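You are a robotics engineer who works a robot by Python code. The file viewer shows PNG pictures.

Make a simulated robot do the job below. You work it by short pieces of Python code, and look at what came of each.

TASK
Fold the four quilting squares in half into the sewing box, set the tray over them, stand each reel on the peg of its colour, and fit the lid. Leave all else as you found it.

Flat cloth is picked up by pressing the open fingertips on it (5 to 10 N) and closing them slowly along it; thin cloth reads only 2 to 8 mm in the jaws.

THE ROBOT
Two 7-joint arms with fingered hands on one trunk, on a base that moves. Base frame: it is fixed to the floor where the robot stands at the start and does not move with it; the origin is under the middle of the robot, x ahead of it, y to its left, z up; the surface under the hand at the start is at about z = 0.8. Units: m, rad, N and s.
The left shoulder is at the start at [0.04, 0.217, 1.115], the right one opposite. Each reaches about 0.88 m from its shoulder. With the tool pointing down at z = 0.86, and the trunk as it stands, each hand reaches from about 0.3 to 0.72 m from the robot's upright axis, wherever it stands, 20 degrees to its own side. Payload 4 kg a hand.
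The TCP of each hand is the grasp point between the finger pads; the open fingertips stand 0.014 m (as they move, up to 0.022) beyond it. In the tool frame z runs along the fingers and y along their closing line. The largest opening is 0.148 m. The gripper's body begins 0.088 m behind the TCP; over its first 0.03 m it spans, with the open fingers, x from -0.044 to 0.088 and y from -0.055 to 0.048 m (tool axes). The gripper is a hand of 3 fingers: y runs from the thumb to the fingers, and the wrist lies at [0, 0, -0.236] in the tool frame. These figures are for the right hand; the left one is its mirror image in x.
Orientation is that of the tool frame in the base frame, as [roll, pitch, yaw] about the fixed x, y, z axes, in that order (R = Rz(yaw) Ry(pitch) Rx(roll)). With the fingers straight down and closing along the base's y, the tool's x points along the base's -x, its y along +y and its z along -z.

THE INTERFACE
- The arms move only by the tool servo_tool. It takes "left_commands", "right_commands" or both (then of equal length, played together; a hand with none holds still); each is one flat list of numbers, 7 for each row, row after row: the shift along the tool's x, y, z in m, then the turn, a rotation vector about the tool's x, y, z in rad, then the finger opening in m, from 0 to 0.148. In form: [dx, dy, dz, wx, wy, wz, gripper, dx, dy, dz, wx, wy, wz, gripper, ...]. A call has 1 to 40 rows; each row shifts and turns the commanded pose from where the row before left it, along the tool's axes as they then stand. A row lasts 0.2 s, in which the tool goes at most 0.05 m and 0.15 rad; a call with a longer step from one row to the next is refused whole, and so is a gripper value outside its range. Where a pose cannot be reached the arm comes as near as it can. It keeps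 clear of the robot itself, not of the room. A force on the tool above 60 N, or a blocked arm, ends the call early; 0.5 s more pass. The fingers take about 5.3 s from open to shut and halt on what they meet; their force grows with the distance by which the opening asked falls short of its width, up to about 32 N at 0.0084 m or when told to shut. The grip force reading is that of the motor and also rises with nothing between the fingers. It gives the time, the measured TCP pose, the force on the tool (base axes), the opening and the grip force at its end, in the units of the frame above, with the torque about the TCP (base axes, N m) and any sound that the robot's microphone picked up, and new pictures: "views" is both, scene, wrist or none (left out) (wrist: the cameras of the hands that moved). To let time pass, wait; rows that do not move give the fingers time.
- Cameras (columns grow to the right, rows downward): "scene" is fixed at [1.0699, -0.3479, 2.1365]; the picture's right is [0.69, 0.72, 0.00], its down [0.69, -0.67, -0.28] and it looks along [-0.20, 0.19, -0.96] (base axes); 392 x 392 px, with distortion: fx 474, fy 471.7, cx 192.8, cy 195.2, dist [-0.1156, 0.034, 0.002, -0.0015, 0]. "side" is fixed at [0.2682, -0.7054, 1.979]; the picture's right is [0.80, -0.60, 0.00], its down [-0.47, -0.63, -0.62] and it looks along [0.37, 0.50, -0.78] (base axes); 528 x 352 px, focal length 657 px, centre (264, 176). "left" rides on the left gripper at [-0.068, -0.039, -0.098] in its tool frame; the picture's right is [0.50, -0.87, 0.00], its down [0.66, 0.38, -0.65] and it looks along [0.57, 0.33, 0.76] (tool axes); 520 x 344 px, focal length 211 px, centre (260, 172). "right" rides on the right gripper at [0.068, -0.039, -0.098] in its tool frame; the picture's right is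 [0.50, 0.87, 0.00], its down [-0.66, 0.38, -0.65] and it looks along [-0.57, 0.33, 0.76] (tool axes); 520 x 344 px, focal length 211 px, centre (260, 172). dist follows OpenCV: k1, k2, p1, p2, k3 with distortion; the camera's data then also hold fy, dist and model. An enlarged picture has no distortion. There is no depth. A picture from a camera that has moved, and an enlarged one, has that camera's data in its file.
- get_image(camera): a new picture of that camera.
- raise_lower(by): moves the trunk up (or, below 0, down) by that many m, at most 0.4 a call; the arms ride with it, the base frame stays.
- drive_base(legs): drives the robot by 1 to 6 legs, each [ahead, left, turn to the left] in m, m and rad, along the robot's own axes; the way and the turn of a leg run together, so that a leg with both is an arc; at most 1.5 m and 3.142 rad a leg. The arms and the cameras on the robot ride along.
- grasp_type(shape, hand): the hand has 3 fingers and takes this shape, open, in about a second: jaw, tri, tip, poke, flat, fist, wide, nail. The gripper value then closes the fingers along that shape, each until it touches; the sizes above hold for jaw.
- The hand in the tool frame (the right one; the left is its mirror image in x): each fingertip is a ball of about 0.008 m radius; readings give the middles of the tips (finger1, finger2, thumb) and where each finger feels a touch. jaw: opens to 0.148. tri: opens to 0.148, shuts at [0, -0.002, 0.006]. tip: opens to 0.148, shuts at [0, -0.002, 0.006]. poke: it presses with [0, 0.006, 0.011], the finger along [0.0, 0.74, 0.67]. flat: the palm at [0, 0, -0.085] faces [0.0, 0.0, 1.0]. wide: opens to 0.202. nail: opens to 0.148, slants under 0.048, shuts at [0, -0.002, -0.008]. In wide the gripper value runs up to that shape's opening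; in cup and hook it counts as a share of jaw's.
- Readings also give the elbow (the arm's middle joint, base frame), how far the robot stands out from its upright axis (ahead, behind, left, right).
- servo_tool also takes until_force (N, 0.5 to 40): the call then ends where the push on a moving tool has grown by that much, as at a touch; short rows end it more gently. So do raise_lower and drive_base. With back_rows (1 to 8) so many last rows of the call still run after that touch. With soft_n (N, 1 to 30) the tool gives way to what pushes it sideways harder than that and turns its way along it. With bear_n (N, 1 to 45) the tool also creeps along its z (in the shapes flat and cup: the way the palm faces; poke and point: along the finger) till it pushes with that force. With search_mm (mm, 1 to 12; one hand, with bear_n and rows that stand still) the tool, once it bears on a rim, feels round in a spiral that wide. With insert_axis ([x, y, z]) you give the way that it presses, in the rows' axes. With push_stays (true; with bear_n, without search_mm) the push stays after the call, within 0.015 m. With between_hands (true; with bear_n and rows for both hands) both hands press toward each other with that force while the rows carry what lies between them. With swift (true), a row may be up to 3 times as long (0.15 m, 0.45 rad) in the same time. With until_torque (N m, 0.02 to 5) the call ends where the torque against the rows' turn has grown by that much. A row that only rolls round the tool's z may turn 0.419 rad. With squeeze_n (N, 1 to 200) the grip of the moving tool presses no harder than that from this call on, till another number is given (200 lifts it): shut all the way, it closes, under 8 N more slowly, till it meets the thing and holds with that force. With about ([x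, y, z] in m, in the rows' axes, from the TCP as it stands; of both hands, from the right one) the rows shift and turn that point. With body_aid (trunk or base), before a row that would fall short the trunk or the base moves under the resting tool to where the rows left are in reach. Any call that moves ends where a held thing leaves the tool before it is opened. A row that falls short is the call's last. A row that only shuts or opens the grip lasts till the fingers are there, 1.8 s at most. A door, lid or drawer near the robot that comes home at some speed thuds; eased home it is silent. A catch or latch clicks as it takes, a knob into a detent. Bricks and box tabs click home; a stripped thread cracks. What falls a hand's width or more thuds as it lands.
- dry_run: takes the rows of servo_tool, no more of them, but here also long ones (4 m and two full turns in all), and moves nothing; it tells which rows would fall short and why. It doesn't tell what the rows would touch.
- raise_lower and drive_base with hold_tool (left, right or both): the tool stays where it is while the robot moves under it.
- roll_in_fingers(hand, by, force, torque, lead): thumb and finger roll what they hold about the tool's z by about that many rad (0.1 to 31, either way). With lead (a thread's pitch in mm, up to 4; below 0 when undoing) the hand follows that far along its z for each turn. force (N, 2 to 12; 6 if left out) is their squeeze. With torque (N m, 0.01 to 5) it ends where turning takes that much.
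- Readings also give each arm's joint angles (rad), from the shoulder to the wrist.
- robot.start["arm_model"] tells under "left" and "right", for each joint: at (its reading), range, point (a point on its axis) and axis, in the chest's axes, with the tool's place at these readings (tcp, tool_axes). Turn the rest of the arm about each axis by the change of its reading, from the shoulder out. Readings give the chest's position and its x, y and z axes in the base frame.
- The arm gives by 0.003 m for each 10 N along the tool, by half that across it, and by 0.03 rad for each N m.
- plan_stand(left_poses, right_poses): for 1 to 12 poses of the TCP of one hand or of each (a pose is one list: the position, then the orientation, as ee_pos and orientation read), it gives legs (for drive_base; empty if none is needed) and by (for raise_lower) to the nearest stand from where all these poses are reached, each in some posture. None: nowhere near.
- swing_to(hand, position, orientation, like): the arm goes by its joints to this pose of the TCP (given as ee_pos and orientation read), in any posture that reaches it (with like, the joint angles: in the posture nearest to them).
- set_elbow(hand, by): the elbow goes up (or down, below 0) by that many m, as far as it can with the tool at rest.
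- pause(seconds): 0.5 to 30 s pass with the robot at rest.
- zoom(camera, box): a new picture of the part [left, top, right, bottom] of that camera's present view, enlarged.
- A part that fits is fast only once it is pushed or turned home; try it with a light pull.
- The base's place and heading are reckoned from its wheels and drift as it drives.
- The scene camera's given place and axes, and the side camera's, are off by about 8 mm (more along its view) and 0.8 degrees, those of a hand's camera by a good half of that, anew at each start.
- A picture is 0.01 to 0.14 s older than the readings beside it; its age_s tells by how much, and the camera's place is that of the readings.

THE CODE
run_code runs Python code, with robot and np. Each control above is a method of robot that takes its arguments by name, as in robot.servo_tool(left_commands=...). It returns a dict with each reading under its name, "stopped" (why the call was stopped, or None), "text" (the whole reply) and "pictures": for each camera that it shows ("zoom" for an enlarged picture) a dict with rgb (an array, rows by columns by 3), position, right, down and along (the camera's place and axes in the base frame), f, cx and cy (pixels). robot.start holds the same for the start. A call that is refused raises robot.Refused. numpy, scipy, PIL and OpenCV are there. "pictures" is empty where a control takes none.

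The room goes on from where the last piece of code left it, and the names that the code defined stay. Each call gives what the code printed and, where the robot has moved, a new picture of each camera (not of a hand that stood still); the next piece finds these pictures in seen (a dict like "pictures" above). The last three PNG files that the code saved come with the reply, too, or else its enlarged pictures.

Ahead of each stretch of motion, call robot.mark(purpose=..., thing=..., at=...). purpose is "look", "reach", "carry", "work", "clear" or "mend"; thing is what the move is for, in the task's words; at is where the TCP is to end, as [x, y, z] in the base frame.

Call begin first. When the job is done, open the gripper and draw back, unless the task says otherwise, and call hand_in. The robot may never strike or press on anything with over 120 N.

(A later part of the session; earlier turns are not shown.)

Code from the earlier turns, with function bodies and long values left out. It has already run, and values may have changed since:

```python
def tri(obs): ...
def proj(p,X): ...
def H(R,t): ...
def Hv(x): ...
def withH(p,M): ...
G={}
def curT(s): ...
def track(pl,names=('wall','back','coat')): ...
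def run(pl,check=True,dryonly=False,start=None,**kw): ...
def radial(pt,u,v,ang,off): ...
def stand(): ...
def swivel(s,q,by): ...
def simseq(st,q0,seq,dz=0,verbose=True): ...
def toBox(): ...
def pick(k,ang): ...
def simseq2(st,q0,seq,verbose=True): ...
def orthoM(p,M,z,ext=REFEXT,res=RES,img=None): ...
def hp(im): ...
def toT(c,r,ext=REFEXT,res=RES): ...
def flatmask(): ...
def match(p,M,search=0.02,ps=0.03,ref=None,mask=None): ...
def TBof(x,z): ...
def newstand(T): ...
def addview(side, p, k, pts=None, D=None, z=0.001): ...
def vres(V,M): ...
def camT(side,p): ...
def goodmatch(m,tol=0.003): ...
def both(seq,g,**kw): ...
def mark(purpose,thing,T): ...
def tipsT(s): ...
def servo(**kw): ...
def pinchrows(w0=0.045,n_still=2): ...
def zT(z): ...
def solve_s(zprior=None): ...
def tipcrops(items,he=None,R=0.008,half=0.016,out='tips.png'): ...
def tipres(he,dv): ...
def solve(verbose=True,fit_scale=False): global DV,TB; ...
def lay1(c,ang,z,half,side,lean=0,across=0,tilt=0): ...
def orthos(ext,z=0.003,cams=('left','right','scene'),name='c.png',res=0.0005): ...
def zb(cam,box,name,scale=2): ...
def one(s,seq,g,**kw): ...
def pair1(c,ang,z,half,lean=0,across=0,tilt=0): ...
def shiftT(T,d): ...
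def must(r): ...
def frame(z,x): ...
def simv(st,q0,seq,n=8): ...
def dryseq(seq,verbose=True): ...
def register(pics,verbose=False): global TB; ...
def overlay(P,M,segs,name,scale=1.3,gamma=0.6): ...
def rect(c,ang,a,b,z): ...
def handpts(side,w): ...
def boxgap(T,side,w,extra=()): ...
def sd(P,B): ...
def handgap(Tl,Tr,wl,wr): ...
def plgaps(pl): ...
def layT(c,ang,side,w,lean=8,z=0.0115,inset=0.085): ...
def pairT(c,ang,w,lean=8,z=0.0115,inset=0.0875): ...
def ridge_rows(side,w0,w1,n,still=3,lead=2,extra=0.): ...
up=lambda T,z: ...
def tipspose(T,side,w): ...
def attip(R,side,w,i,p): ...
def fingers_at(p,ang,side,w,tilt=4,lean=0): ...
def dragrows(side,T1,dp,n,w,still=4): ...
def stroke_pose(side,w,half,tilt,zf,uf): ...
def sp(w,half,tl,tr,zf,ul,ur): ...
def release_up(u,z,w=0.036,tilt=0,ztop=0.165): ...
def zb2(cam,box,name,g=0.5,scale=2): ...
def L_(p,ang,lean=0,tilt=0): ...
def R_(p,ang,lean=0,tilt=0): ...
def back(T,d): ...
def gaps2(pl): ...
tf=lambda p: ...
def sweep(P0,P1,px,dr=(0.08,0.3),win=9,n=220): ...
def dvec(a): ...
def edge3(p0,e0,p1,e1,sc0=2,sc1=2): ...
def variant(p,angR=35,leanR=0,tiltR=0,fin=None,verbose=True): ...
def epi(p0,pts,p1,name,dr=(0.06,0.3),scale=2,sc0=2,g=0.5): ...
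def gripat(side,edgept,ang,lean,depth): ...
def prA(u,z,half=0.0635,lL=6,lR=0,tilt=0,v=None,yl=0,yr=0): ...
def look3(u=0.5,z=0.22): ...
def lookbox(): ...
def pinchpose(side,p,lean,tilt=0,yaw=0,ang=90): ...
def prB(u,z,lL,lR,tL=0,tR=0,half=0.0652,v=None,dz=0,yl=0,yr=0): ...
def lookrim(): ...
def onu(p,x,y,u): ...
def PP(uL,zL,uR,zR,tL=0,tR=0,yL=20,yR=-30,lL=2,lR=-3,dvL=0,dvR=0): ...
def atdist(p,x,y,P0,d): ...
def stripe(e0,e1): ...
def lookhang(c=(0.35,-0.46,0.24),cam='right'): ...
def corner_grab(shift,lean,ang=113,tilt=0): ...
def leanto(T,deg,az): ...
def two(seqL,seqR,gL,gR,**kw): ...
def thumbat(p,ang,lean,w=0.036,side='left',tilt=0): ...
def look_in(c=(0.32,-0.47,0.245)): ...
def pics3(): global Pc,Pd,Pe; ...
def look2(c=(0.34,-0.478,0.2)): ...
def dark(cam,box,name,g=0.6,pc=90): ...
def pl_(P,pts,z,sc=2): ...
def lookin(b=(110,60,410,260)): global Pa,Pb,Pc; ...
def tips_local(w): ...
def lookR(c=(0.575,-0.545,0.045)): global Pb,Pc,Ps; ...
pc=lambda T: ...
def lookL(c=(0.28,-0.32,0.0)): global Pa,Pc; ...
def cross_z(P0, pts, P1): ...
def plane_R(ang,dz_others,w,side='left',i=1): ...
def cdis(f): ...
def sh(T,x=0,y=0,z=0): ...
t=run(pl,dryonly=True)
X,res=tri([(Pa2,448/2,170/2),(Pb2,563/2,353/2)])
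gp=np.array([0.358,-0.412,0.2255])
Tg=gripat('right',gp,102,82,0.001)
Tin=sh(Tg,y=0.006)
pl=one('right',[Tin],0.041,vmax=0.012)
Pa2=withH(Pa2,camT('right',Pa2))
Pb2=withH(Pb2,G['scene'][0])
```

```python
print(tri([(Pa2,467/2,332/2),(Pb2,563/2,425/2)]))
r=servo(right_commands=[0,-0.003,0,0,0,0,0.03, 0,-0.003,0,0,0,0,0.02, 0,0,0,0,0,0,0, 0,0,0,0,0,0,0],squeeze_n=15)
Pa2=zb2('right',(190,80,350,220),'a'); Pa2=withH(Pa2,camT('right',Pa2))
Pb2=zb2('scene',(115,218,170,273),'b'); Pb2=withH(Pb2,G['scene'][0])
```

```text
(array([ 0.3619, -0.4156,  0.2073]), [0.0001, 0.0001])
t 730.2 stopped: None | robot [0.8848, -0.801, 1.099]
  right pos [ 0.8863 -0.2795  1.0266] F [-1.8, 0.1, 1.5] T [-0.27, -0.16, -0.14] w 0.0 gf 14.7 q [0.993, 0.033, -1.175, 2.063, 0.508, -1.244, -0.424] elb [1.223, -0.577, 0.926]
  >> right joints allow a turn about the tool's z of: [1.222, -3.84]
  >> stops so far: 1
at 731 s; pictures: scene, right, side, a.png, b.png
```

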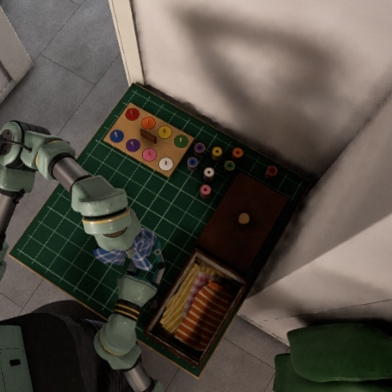

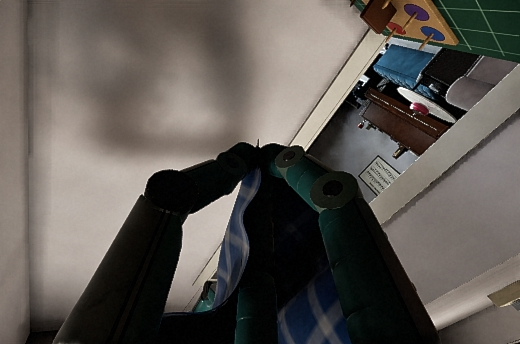

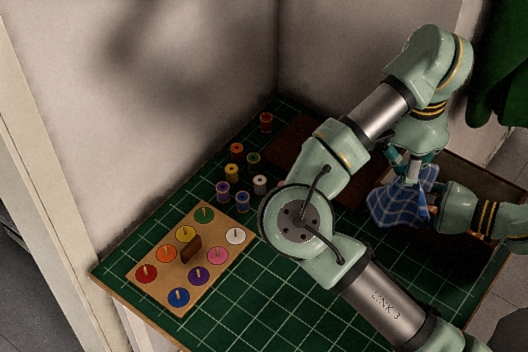

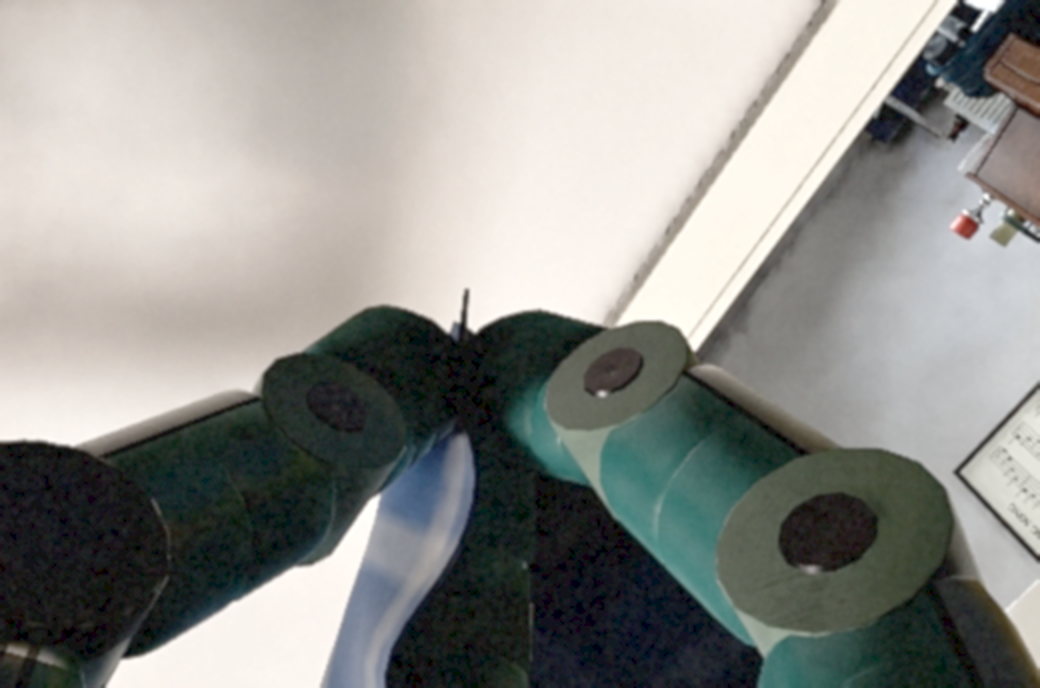

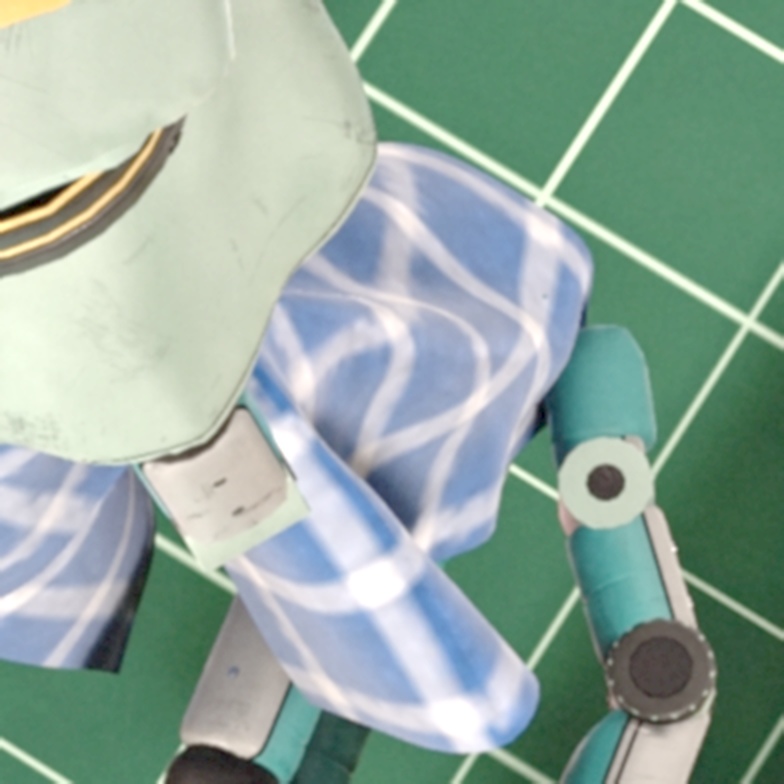

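```python
sR=[R_((0.362,-0.455,0.235),106,66),R_((0.357,-0.492,0.268),116,38),R_((0.35,-0.495,0.32),128,5)]
sL=[L_((0.308,-0.405,0.335),170,6),L_((0.298,-0.388,0.30),155,20),L_((0.285,-0.405,0.25),140,40)]
pl=two(sL,sR,0,0,vmax=0.025,wmax=0.11)
t=run(pl,dryonly=True); g=gaps2(pl)
print([round(float(np.linalg.norm(a[:3,3]-b[:3,3])),3) for a,b in zip(pl['left'][0],pl['right'][0])])
```

```text
DRY 15 rows: every row is in reach
arm gap 0.076 hand gap 0.0578 box {'left': (0.1859, '-u'), 'right': (0.0391, '-u')} room {'left': {'coat': 0.367, 'back': 0.274, 'wall': 0.271}, 'right': {'coat': 0.111, 'back': 0.244, 'wall': 0.442}} rows 15
[0.134, 0.127, 0.122, 0.12, 0.118, 0.116, 0.117, 0.119, 0.118, 0.117, 0.116, 0.119, 0.124, 0.129, 0.131]
at 733 s; pictures: scene, side
```

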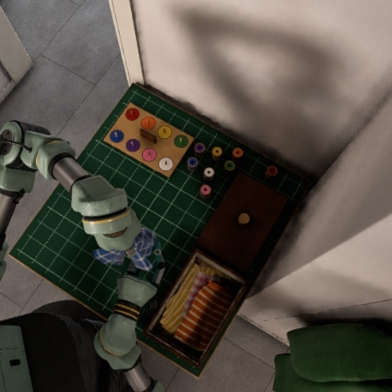

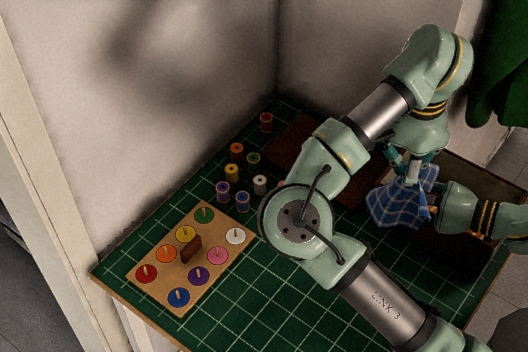

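```python
mark('work','blue quilting square',sR[-1])
run(pl)
lookhang((0.32,-0.45,0.24),'left')
```

```text
15 rows
t 737.2 stopped: None | robot [0.8848, -0.801, 1.099]
  left pos [ 0.8133 -0.2869  1.051 ] F [-0.7, -0.1, 0.4] T [0.01, -0.03, 0.09] w 0.011 gf 12.1 q [1.691, 1.267, -1.318, 1.801, -1.454, 1.787, 0.127] elb [0.468, -0.39, 1.137]
  right pos [ 0.9005 -0.3566  1.1204] F [0.8, 0.1, 0.0] T [-0.02, 0.16, 0.0] w 0.0 gf 15.2 q [2.032, -0.243, -1.34, 1.159, 2.697, -2.173, -0.723] elb [1.132, -0.535, 1.273]
  >> left joints allow a turn about the tool's z of: [3.142, -2.793]
  >> right joints allow a turn about the tool's z of: [4.014, -2.793]
  >> stops so far: 1
at 739 s; pictures: scene, right, left, side, a.png, c.png, b.png
```

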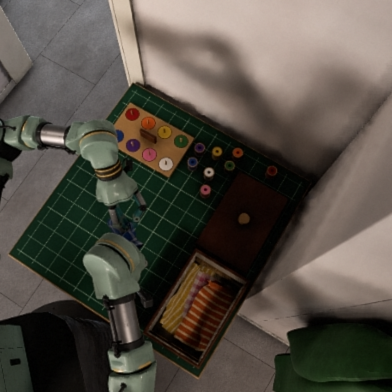

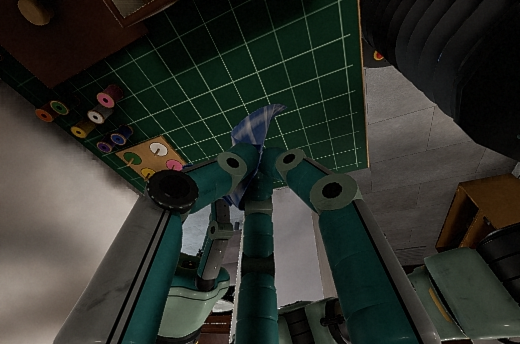

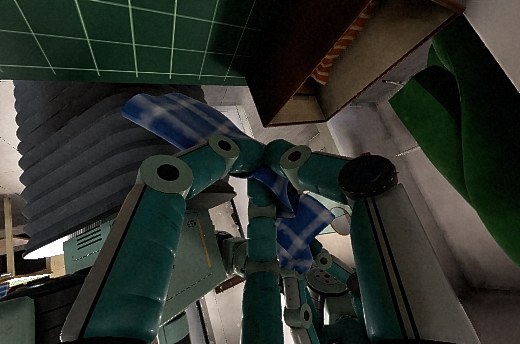

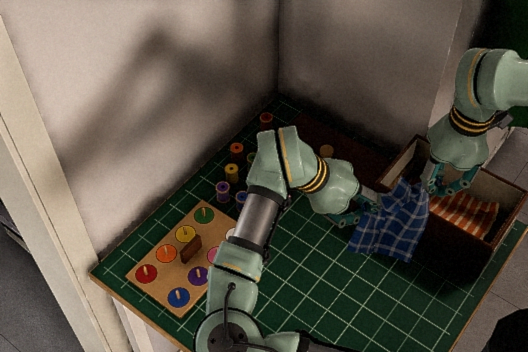

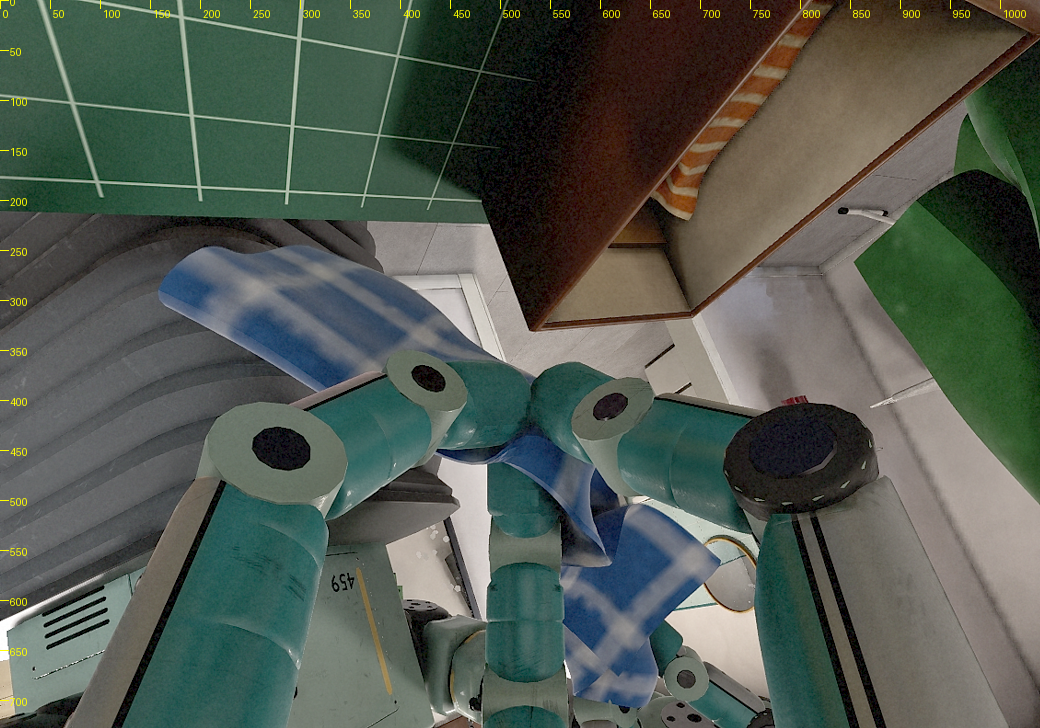

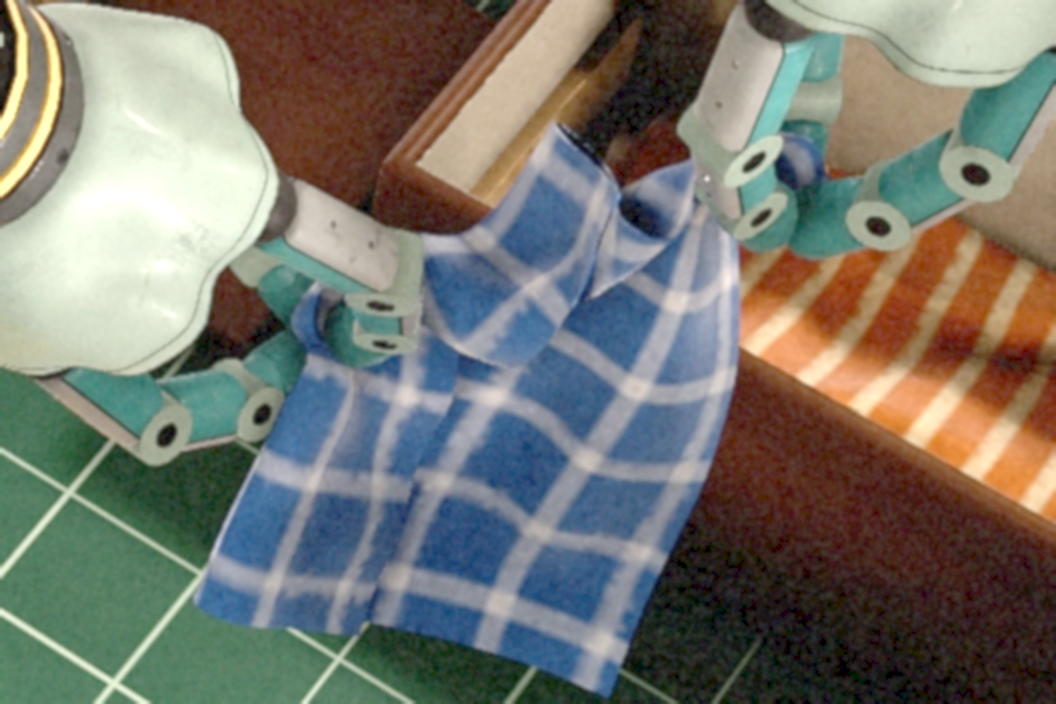

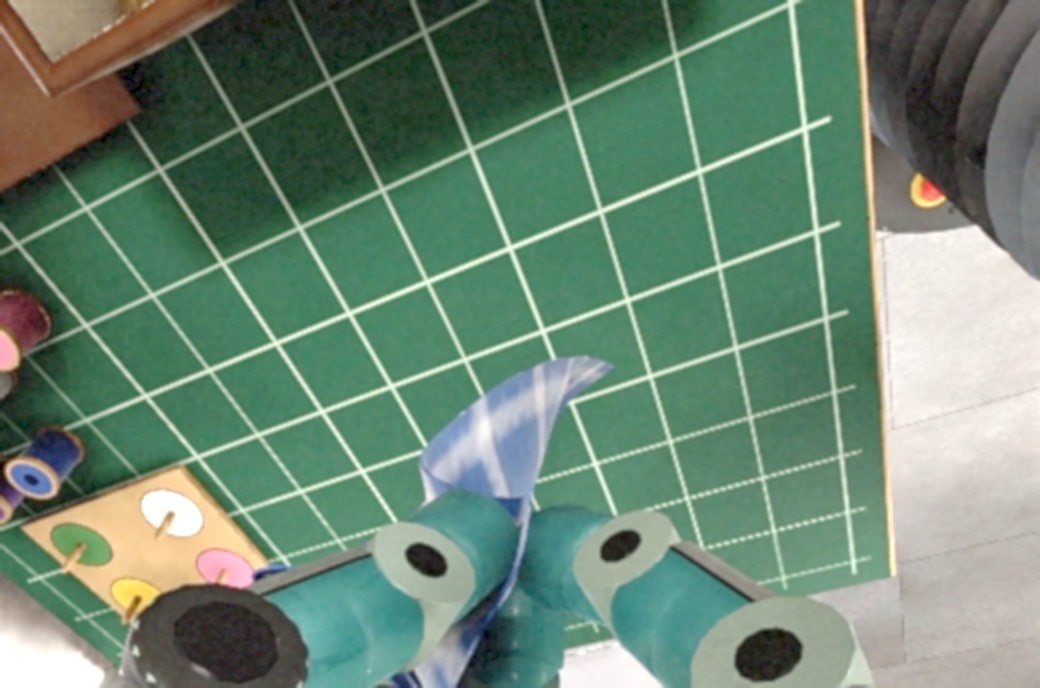

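```python
TLb=back(L_((0.315,-0.455,0.16),138,50),0.15)
print(TLb[:3,3])
mark('clear','blue quilting square',TLb)
r=servo(left_commands=[0,0,0,0,0,0,0.04])
pl=one('left',[TLb],0.042,vmax=0.025)
run(pl); robot.pause(seconds=2.0)
lookhang((0.335,-0.48,0.2),'left')
```

```text
[ 0.2296 -0.3781  0.2564]
t 739.7 stopped: None | robot [0.8848, -0.801, 1.099]
  left pos [ 0.8131 -0.2868  1.051 ] F [-1.0, -0.4, 0.3] T [0.04, -0.08, 0.13] w 0.0402 gf 0.1 q [1.693, 1.267, -1.318, 1.801, -1.456, 1.787, 0.127] elb [0.468, -0.39, 1.137]
  >> left joints allow a turn about the tool's z of: [3.142, -2.793]
  >> stops so far: 1
5 rows
t 741.5 stopped: None | robot [0.8848, -0.801, 1.099]
  left pos [ 0.7526 -0.277   1.0569] F [-0.4, -0.6, -0.8] T [0.01, -0.1, 0.14] w 0.0414 gf 0.0 q [1.625, 1.388, -1.311, 1.641, -1.323, 1.902, -0.202] elb [0.437, -0.42, 1.126]
  >> left joints allow a turn about the tool's z of: [2.793, -3.142]
  >> stops so far: 1
at 745 s; pictures: scene, left, side, a.png, c.png, b.png
```

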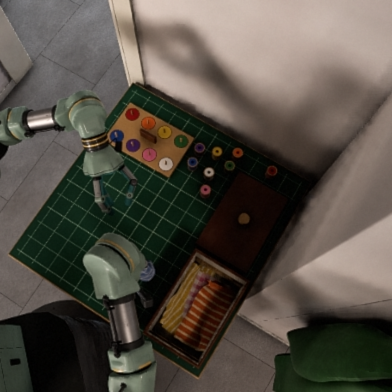

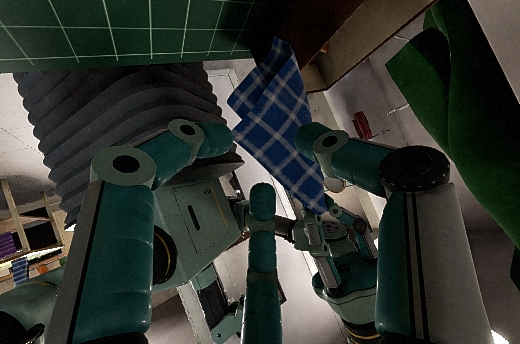

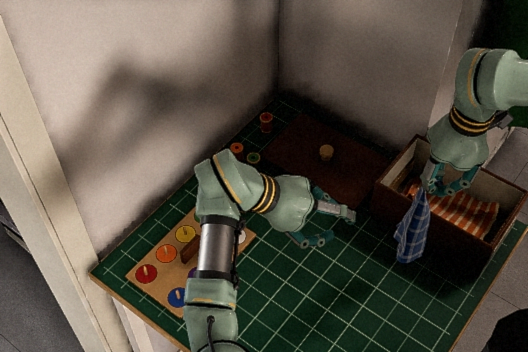

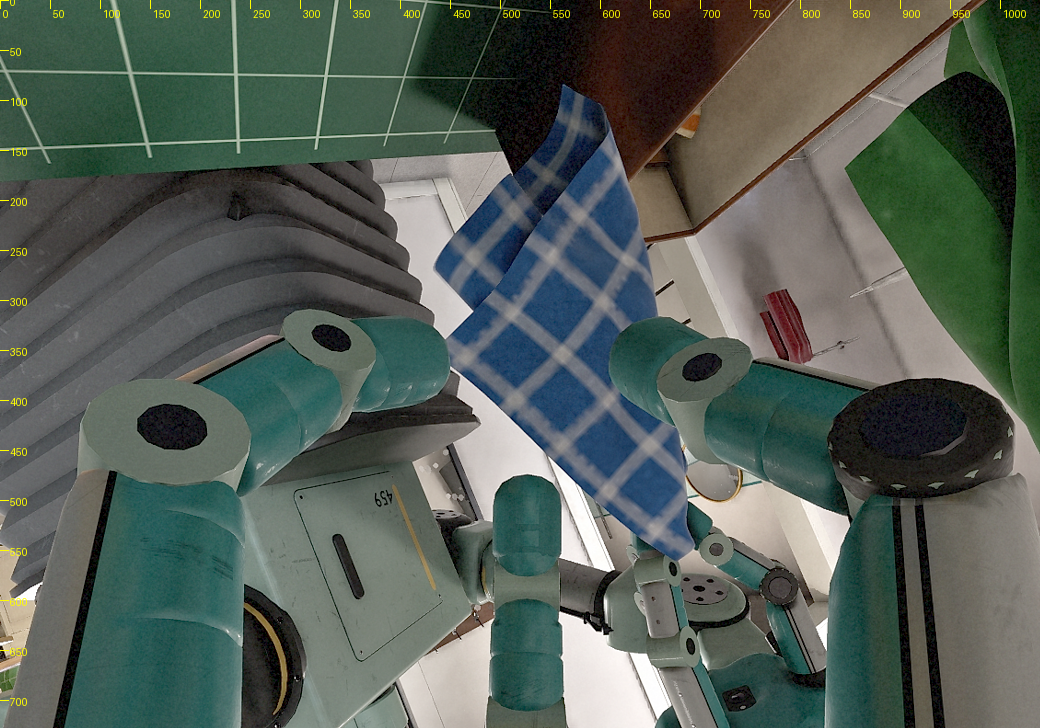

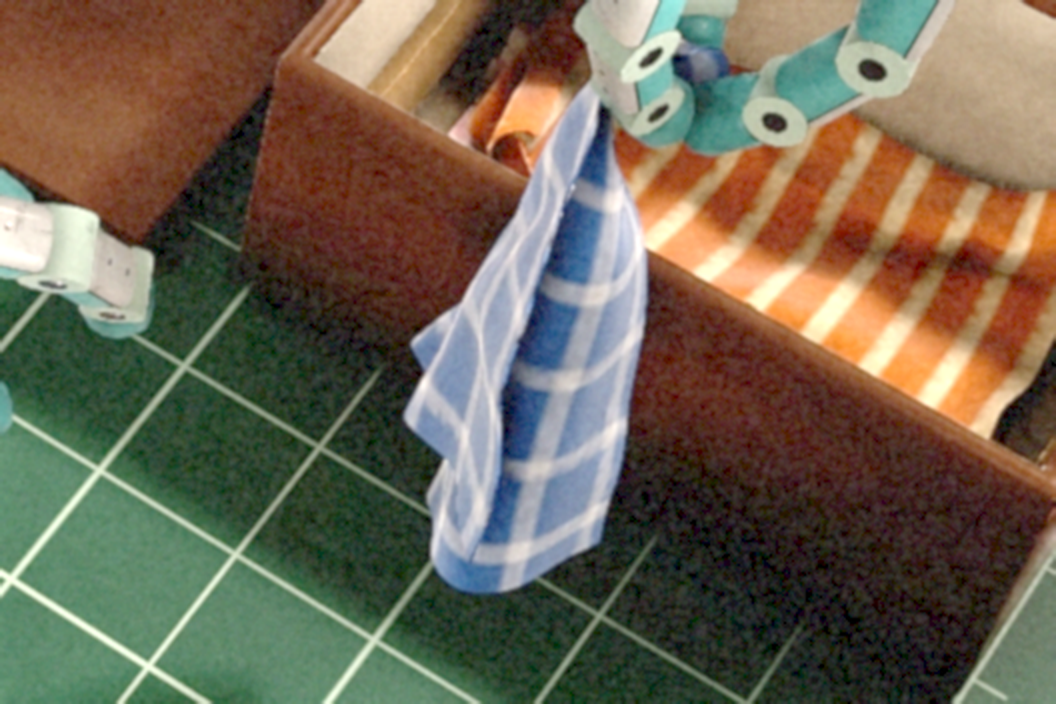

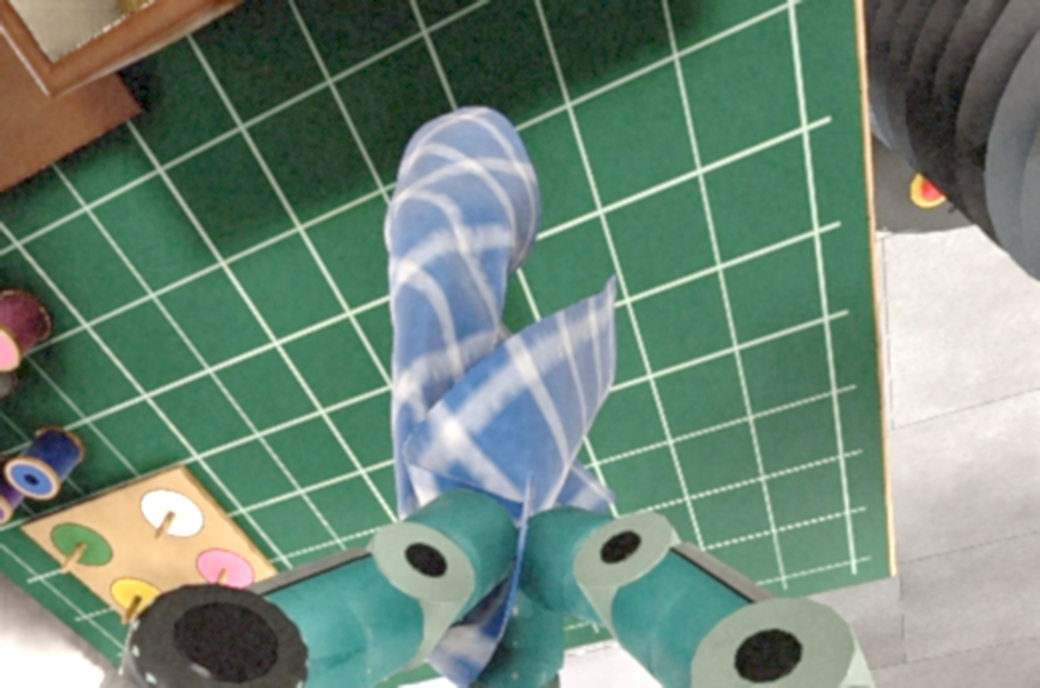

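```python
cdis(look2)
Pa=zb2('left',(190,30,370,200),'a'); Pa=withH(Pa,camT('left',Pa))
Pb=zb2('side',(385,180,440,270),'b'); Pb=withH(Pb,G['side'][0])
Pc=zb2('right',(190,10,340,180),'c'); Pc=withH(Pc,camT('right',Pc))
```

```text
6 zb2 'left' (60, 0, 460, 265) 'd' 2 0.6 ('scale', 'g') 
7 zb2 'right' (60, 0, 460, 265) 'e' 2 ('scale',) 
8 proj C c =c2 zb2 'side' c2 0 90 - c2 1 60 - c2 0 90 + c2 1 60 + 'c' 2 ('scale',)
at 749 s; pictures: a.png, b.png, c.png
```

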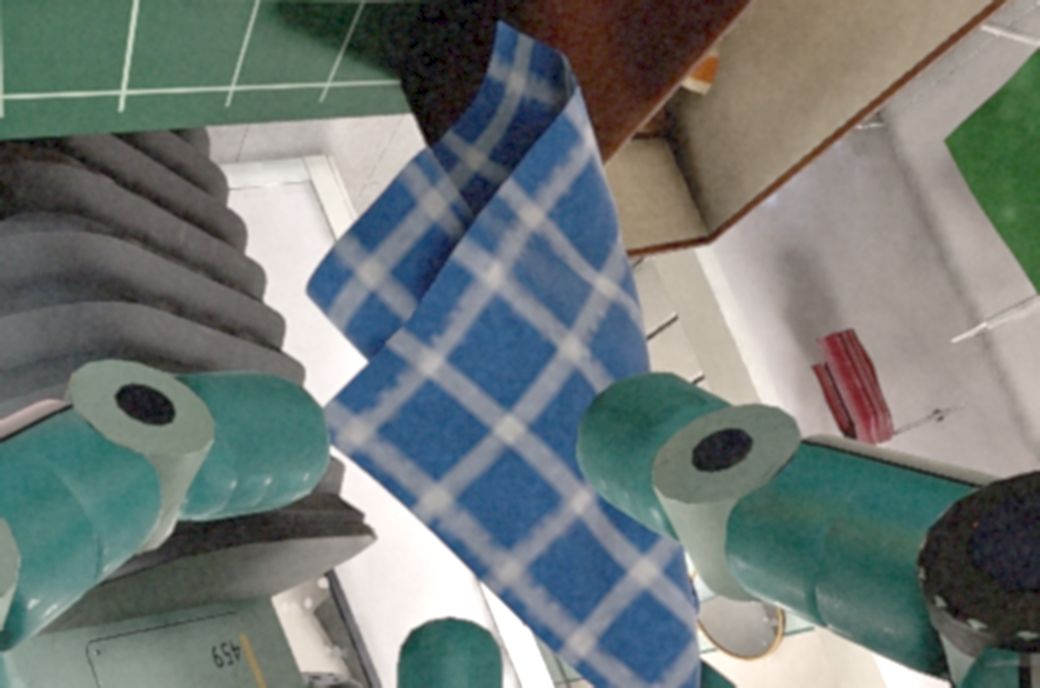

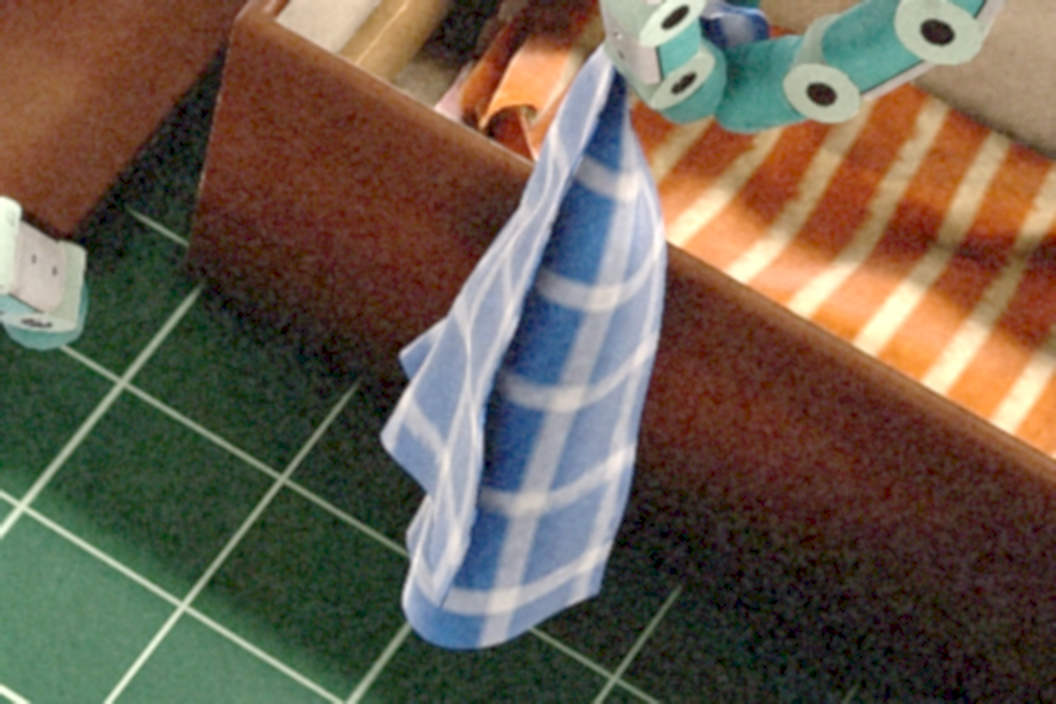

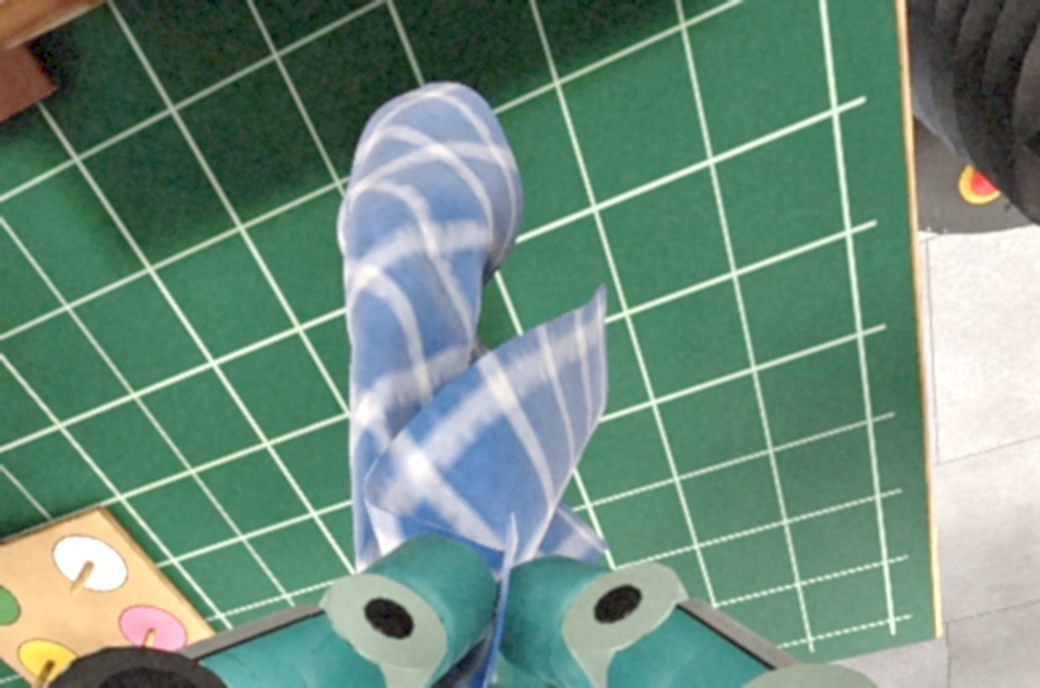

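```python
A,ra=tri([(Pa,322/2,410/2),(Pb,443/2,603/2)]); print('A',A,ra,np.array(proj(Pc,A))*2)
B,rb=tri([(Pc,603/2,285/2),(Pb,598/2,593/2)]); print('B',B,rb,np.array(proj(Pa,B))*2)
print('A up'); Eu=edge3(Pa,[(365,470),(420,525),(490,590),(560,660)],Pb,[(443,603),(470,540),(483,470),(487,400),(510,340),(540,260),(570,180),(615,70)])
print('A low'); El=edge3(Pa,[(360,370),(400,330),(440,270),(490,200),(550,125),(575,92)],Pb,[(443,603),(420,570),(425,520),(428,492),(400,462),(382,438)])
print('flute'); edge3(Pa,[(308,290),(350,230),(430,148)],Pb,[(598,593),(540,620),(490,647),(440,645),(410,625),(403,600),(410,560)])
```

```text
A [ 0.2741 -0.4947  0.1934] [0.0008, 0.0008] [608.3815 525.0336]
B [ 0.3259 -0.5123  0.1472] [0.0014, 0.0014] [389.0296 273.2771]
A up
[365. 470.] [472. 528.] [ 0.2803 -0.4942  0.2145] 0.0001
[420. 525.] [484. 444.] [ 0.2874 -0.4893  0.2354] 0.0001
[490. 590.] [511. 337.] [ 0.2981 -0.4849  0.2604] 0.0002
[560. 660.] [554. 223.] [ 0.3102 -0.4831  0.287 ] 0.0001
A low
[360. 370.] [422. 549.] [ 0.2852 -0.4833  0.1887] 0.0001
[400. 330.] [426. 511.] [ 0.299  -0.4775  0.1818] 0.0
[440. 270.] [409. 472.] [ 0.3126 -0.467   0.171 ] 0.0
[490. 200.] [382. 438.] [ 0.3265 -0.4539  0.1589] 0.0016
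[550. 125.] [382. 438.] [ 0.3449 -0.4469  0.1407] 0.0077
[575.  92.] [382. 438.] [ 0.3527 -0.4437  0.1327] 0.0102
flute
[308. 290.] [440. 645.] [ 0.285  -0.4937  0.1576] 0.0002
[350. 230.] [404. 595.] [ 0.297  -0.4787  0.1489] 0.0
[430. 148.] [598. 593.] [ 0.3556 -0.5064  0.1055] 0.0026
at 749 s; pictures: none, as the robot has not moved
```

```python
TRn=R_((0.335,-0.52,0.33),50,4)
TLp=back(L_((0.319,-0.446,0.203),142,58),0.105)
pl=two([TLp],[TRn],0.04,0,wmax=0.08)
t=run(pl,dryonly=True); g=gaps2(pl)
if t['text'].startswith('every') and g[1]>0.03 and g[0]>0.0:
    mark('reach','blue quilting square',TLp)
    run(pl); robot.pause(seconds=2.0)
    Pa=zb2('left',(170,40,370,240),'a'); Pa=withH(Pa,camT('left',Pa))
    Pb=zb2('side',(365,170,450,270),'b'); Pb=withH(Pb,G['side'][0])
    Pc=zb2('right',(190,10,340,180),'c'); Pc=withH(Pc,camT('right',Pc))
```

```text
DRY 20 rows: every row is in reach
arm gap 0.131 hand gap 0.1099 box {'left': (0.21, '-u'), 'right': (0.2052, '-u')} room {'left': {'coat': 0.481, 'back': 0.372, 'wall': 0.231}, 'right': {'coat': 0.19, 'back': 0.247, 'wall': 0.467}} rows 20
20 rows
t 755.5 stopped: None | robot [0.8848, -0.801, 1.099]
  left pos [ 0.7746 -0.2846  1.0588] F [-1.6, 0.2, -0.2] T [-0.04, -0.13, 0.1] w 0.0403 gf 0.0 q [1.538, 1.429, -1.293, 1.714, -1.124, 1.672, -0.099] elb [0.427, -0.431, 1.121]
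  right pos [ 0.8938 -0.3855  1.129 ] F [1.2, 0.2, -0.1] T [-0.03, 0.21, 0.03] w 0.0 gf 15.4 q [2.269, -0.244, -1.599, 1.244, 2.833, -1.944, 0.497] elb [1.111, -0.572, 1.338]
  >> left joints allow a turn about the tool's z of: [2.793, -3.142]
  >> right joints allow a turn about the tool's z of: [2.443, -4.189]
  >> stops so far: 1
at 759 s; pictures: scene, right, left, side, a.png, b.png, c.png
```

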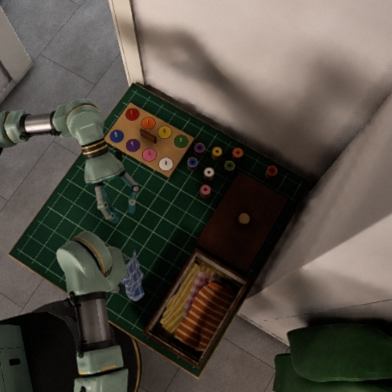

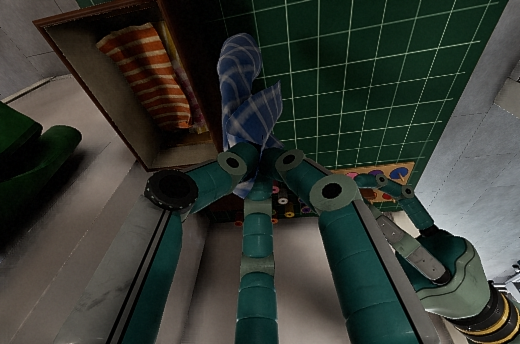

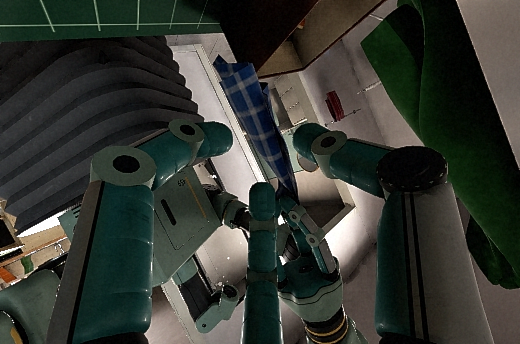

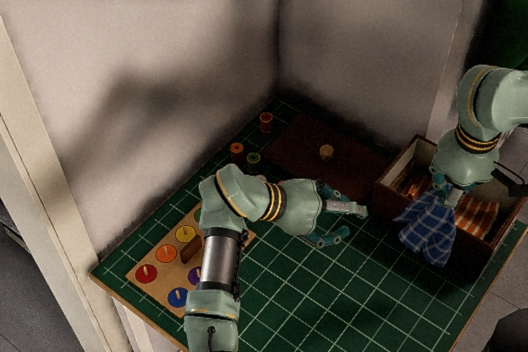

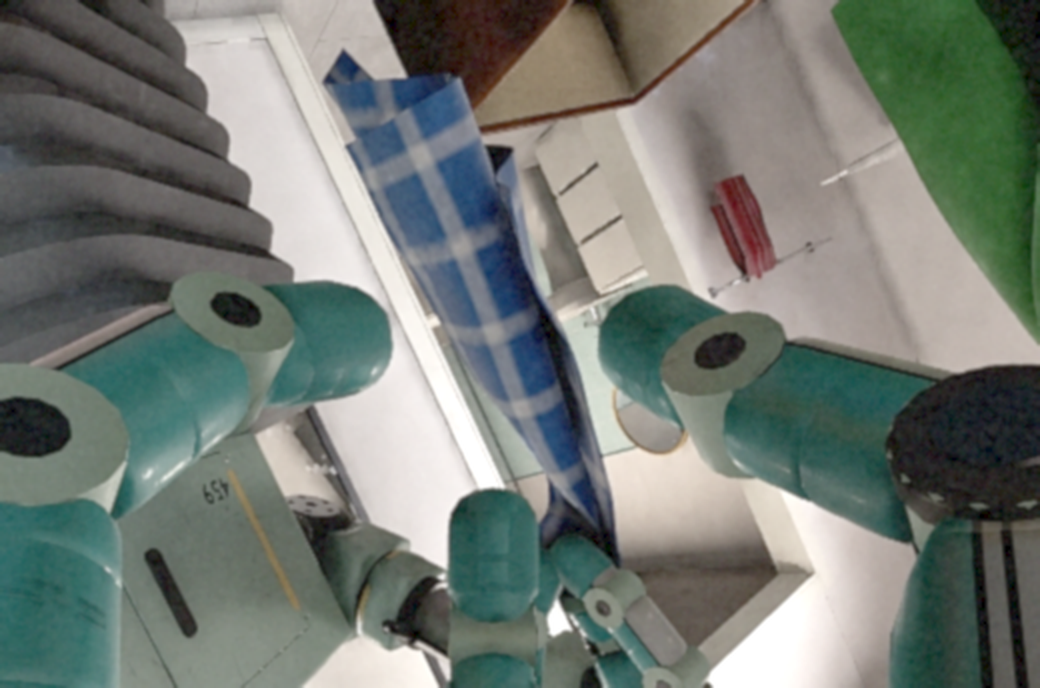

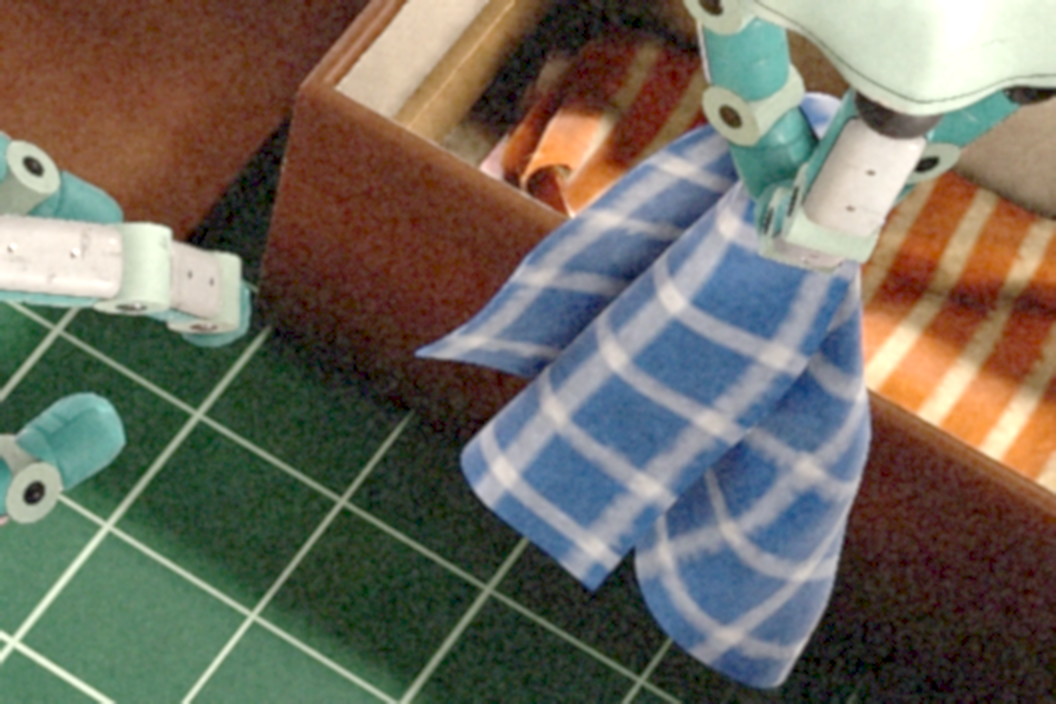

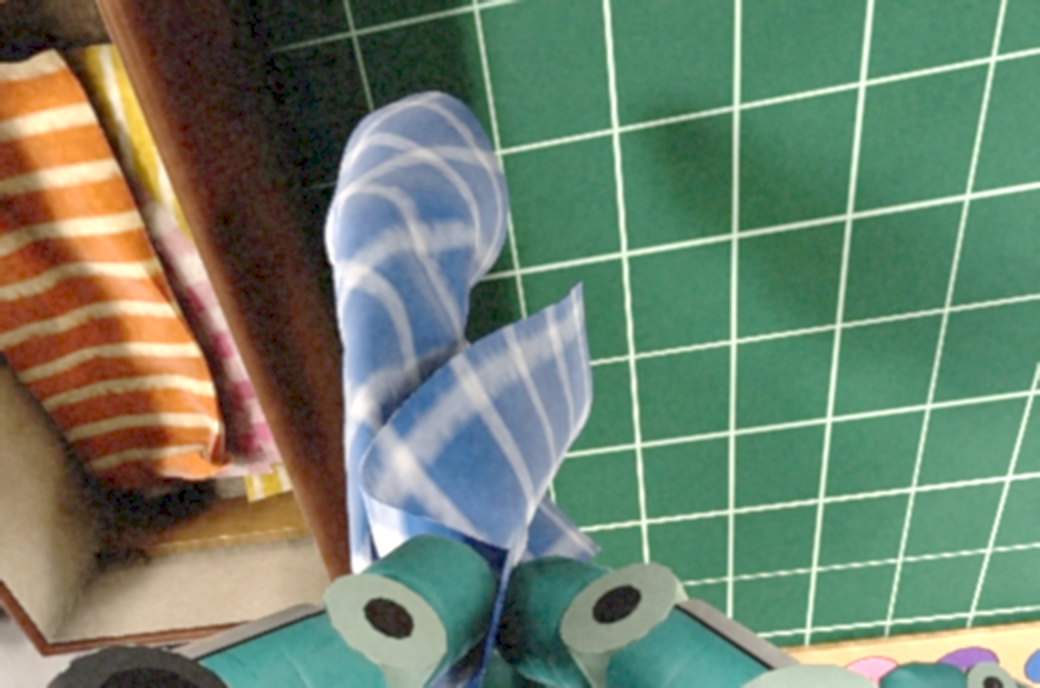

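```python
Pa2=zb2('left',(225,55,305,165),'a',g=0.55); Pa2=withH(Pa2,camT('left',Pa2))
Pd=zb2('scene',(108,245,160,305),'d'); Pd=withH(Pd,G['scene'][0])
A,ra=tri([(Pa,497/2,180/2),(Pb,415/2,353/2)]); print('A',A,ra,np.array(proj(Pd,A))*2,np.array(proj(Pa2,A))*2)
```

```text
A [ 0.3222 -0.444   0.1992] [0.0026, 0.0026] [409.6783  62.6936] [526.5294 237.0382]
at 762 s; pictures: a.png, d.png
```

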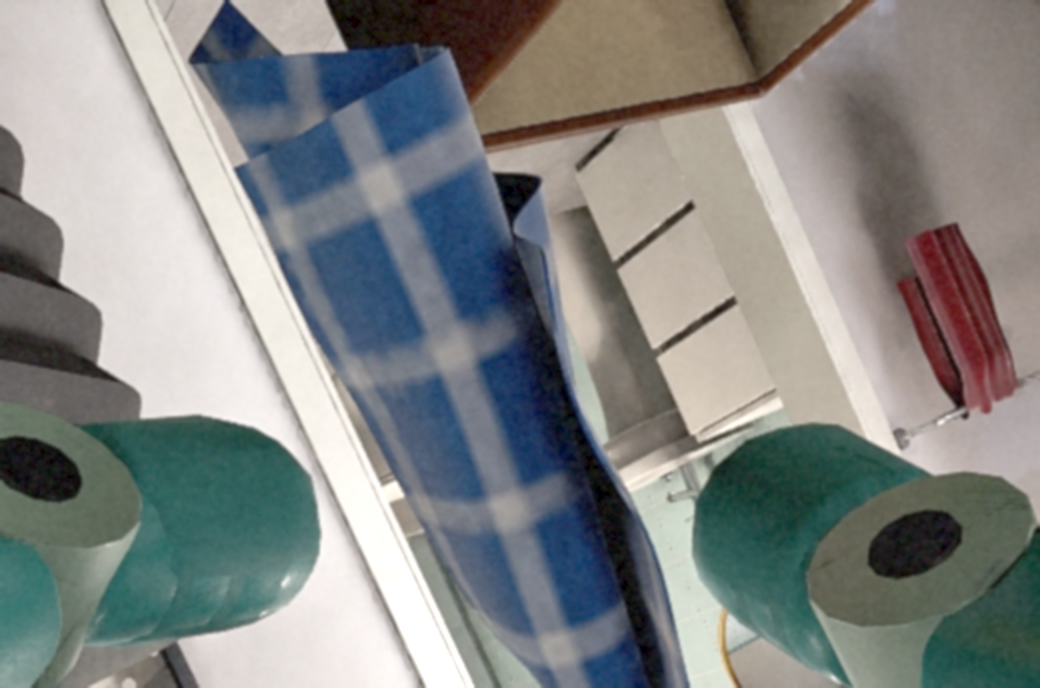

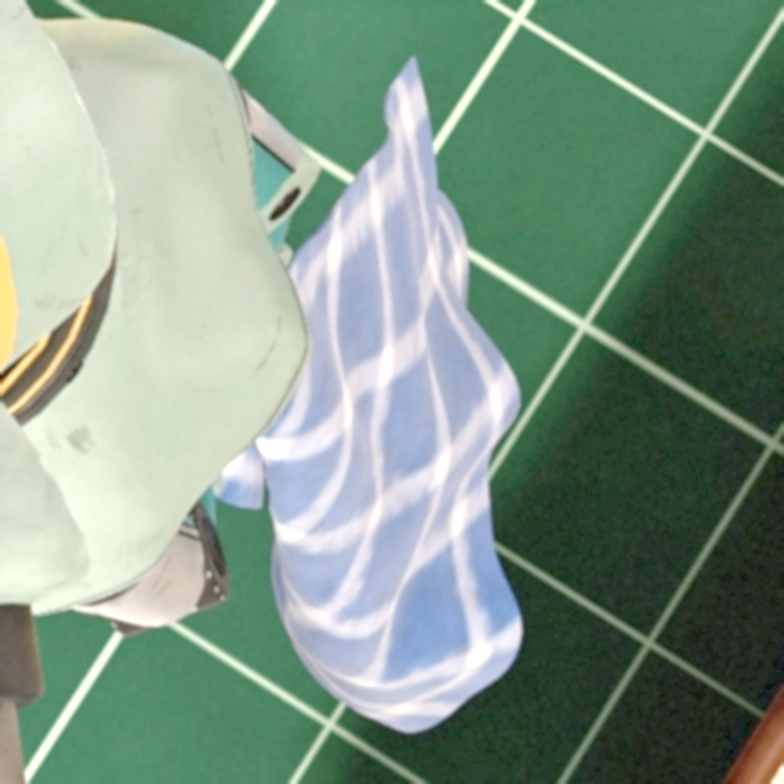

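```python
A,ra=tri([(Pa2,514/2,234/2),(Pb,415/2,353/2),(Pd,414/2,57/2)]); print('A',A,ra)
print(tri([(Pa2,514/2,234/2),(Pd,414/2,57/2)]),tri([(Pb,415/2,353/2),(Pd,414/2,57/2)]))
print('upper'); Eu=edge3(Pb,[(450,333),(485,303),(525,260),(580,213),(640,163)],Pd,[(414,57),(388,95),(386,140),(355,180),(320,230),(290,268)])
print('lower'); El=edge3(Pb,[(450,360),(490,367),(525,378)],Pd,[(414,57),(428,110),(438,180),(440,260),(470,310),(500,360),(520,400)])
print('flute'); Ef=edge3(Pb,[(462,460),(500,412),(560,355),(620,292)],Pa2,[(447,48),(480,135),(510,230),(545,330),(580,420),(610,530),(640,680)])
print(tipsT('left'))
```

```text
A [ 0.3223 -0.4434  0.1995] [0.0025, 0.0022, 0.0007]
(array([ 0.3212, -0.4434,  0.1981]), [0.0012, 0.0012]) (array([ 0.3229, -0.4431,  0.2023]), [0.0002, 0.0002])
upper
[450. 333.] [396.  84.] [ 0.3251 -0.4501  0.2148] 0.0
[485. 303.] [388. 106.] [ 0.3287 -0.4555  0.2285] 0.0
[525. 260.] [386. 129.] [ 0.3341 -0.4605  0.2454] 0.0001
[580. 213.] [368. 163.] [ 0.3388 -0.469   0.267 ] 0.0001
[640. 163.] [342. 199.] [ 0.3428 -0.4782  0.2907] 0.0001
lower
[450. 360.] [428. 113.] [ 0.3302 -0.4501  0.1968] 0.0
[490. 367.] [437. 171.] [ 0.3371 -0.4584  0.193 ] 0.0001
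[525. 378.] [439. 223.] [ 0.3423 -0.4664  0.189 ] 0.0001
flute
[462. 460.] [447.  48.] [ 0.3335 -0.4588  0.1597] 0.0031
[500. 412.] [479. 131.] [ 0.34   -0.4634  0.1733] 0.0
[560. 355.] [539. 313.] [ 0.3442 -0.4729  0.2031] 0.0
[620. 292.] [598. 484.] [ 0.3478 -0.4816  0.2344] 0.0
[[ 0.2333 -0.3974  0.2344]
 [ 0.2541 -0.4142  0.2754]
 [ 0.27   -0.3725  0.256 ]]
at 762 s; pictures: none, as the robot has not moved
```

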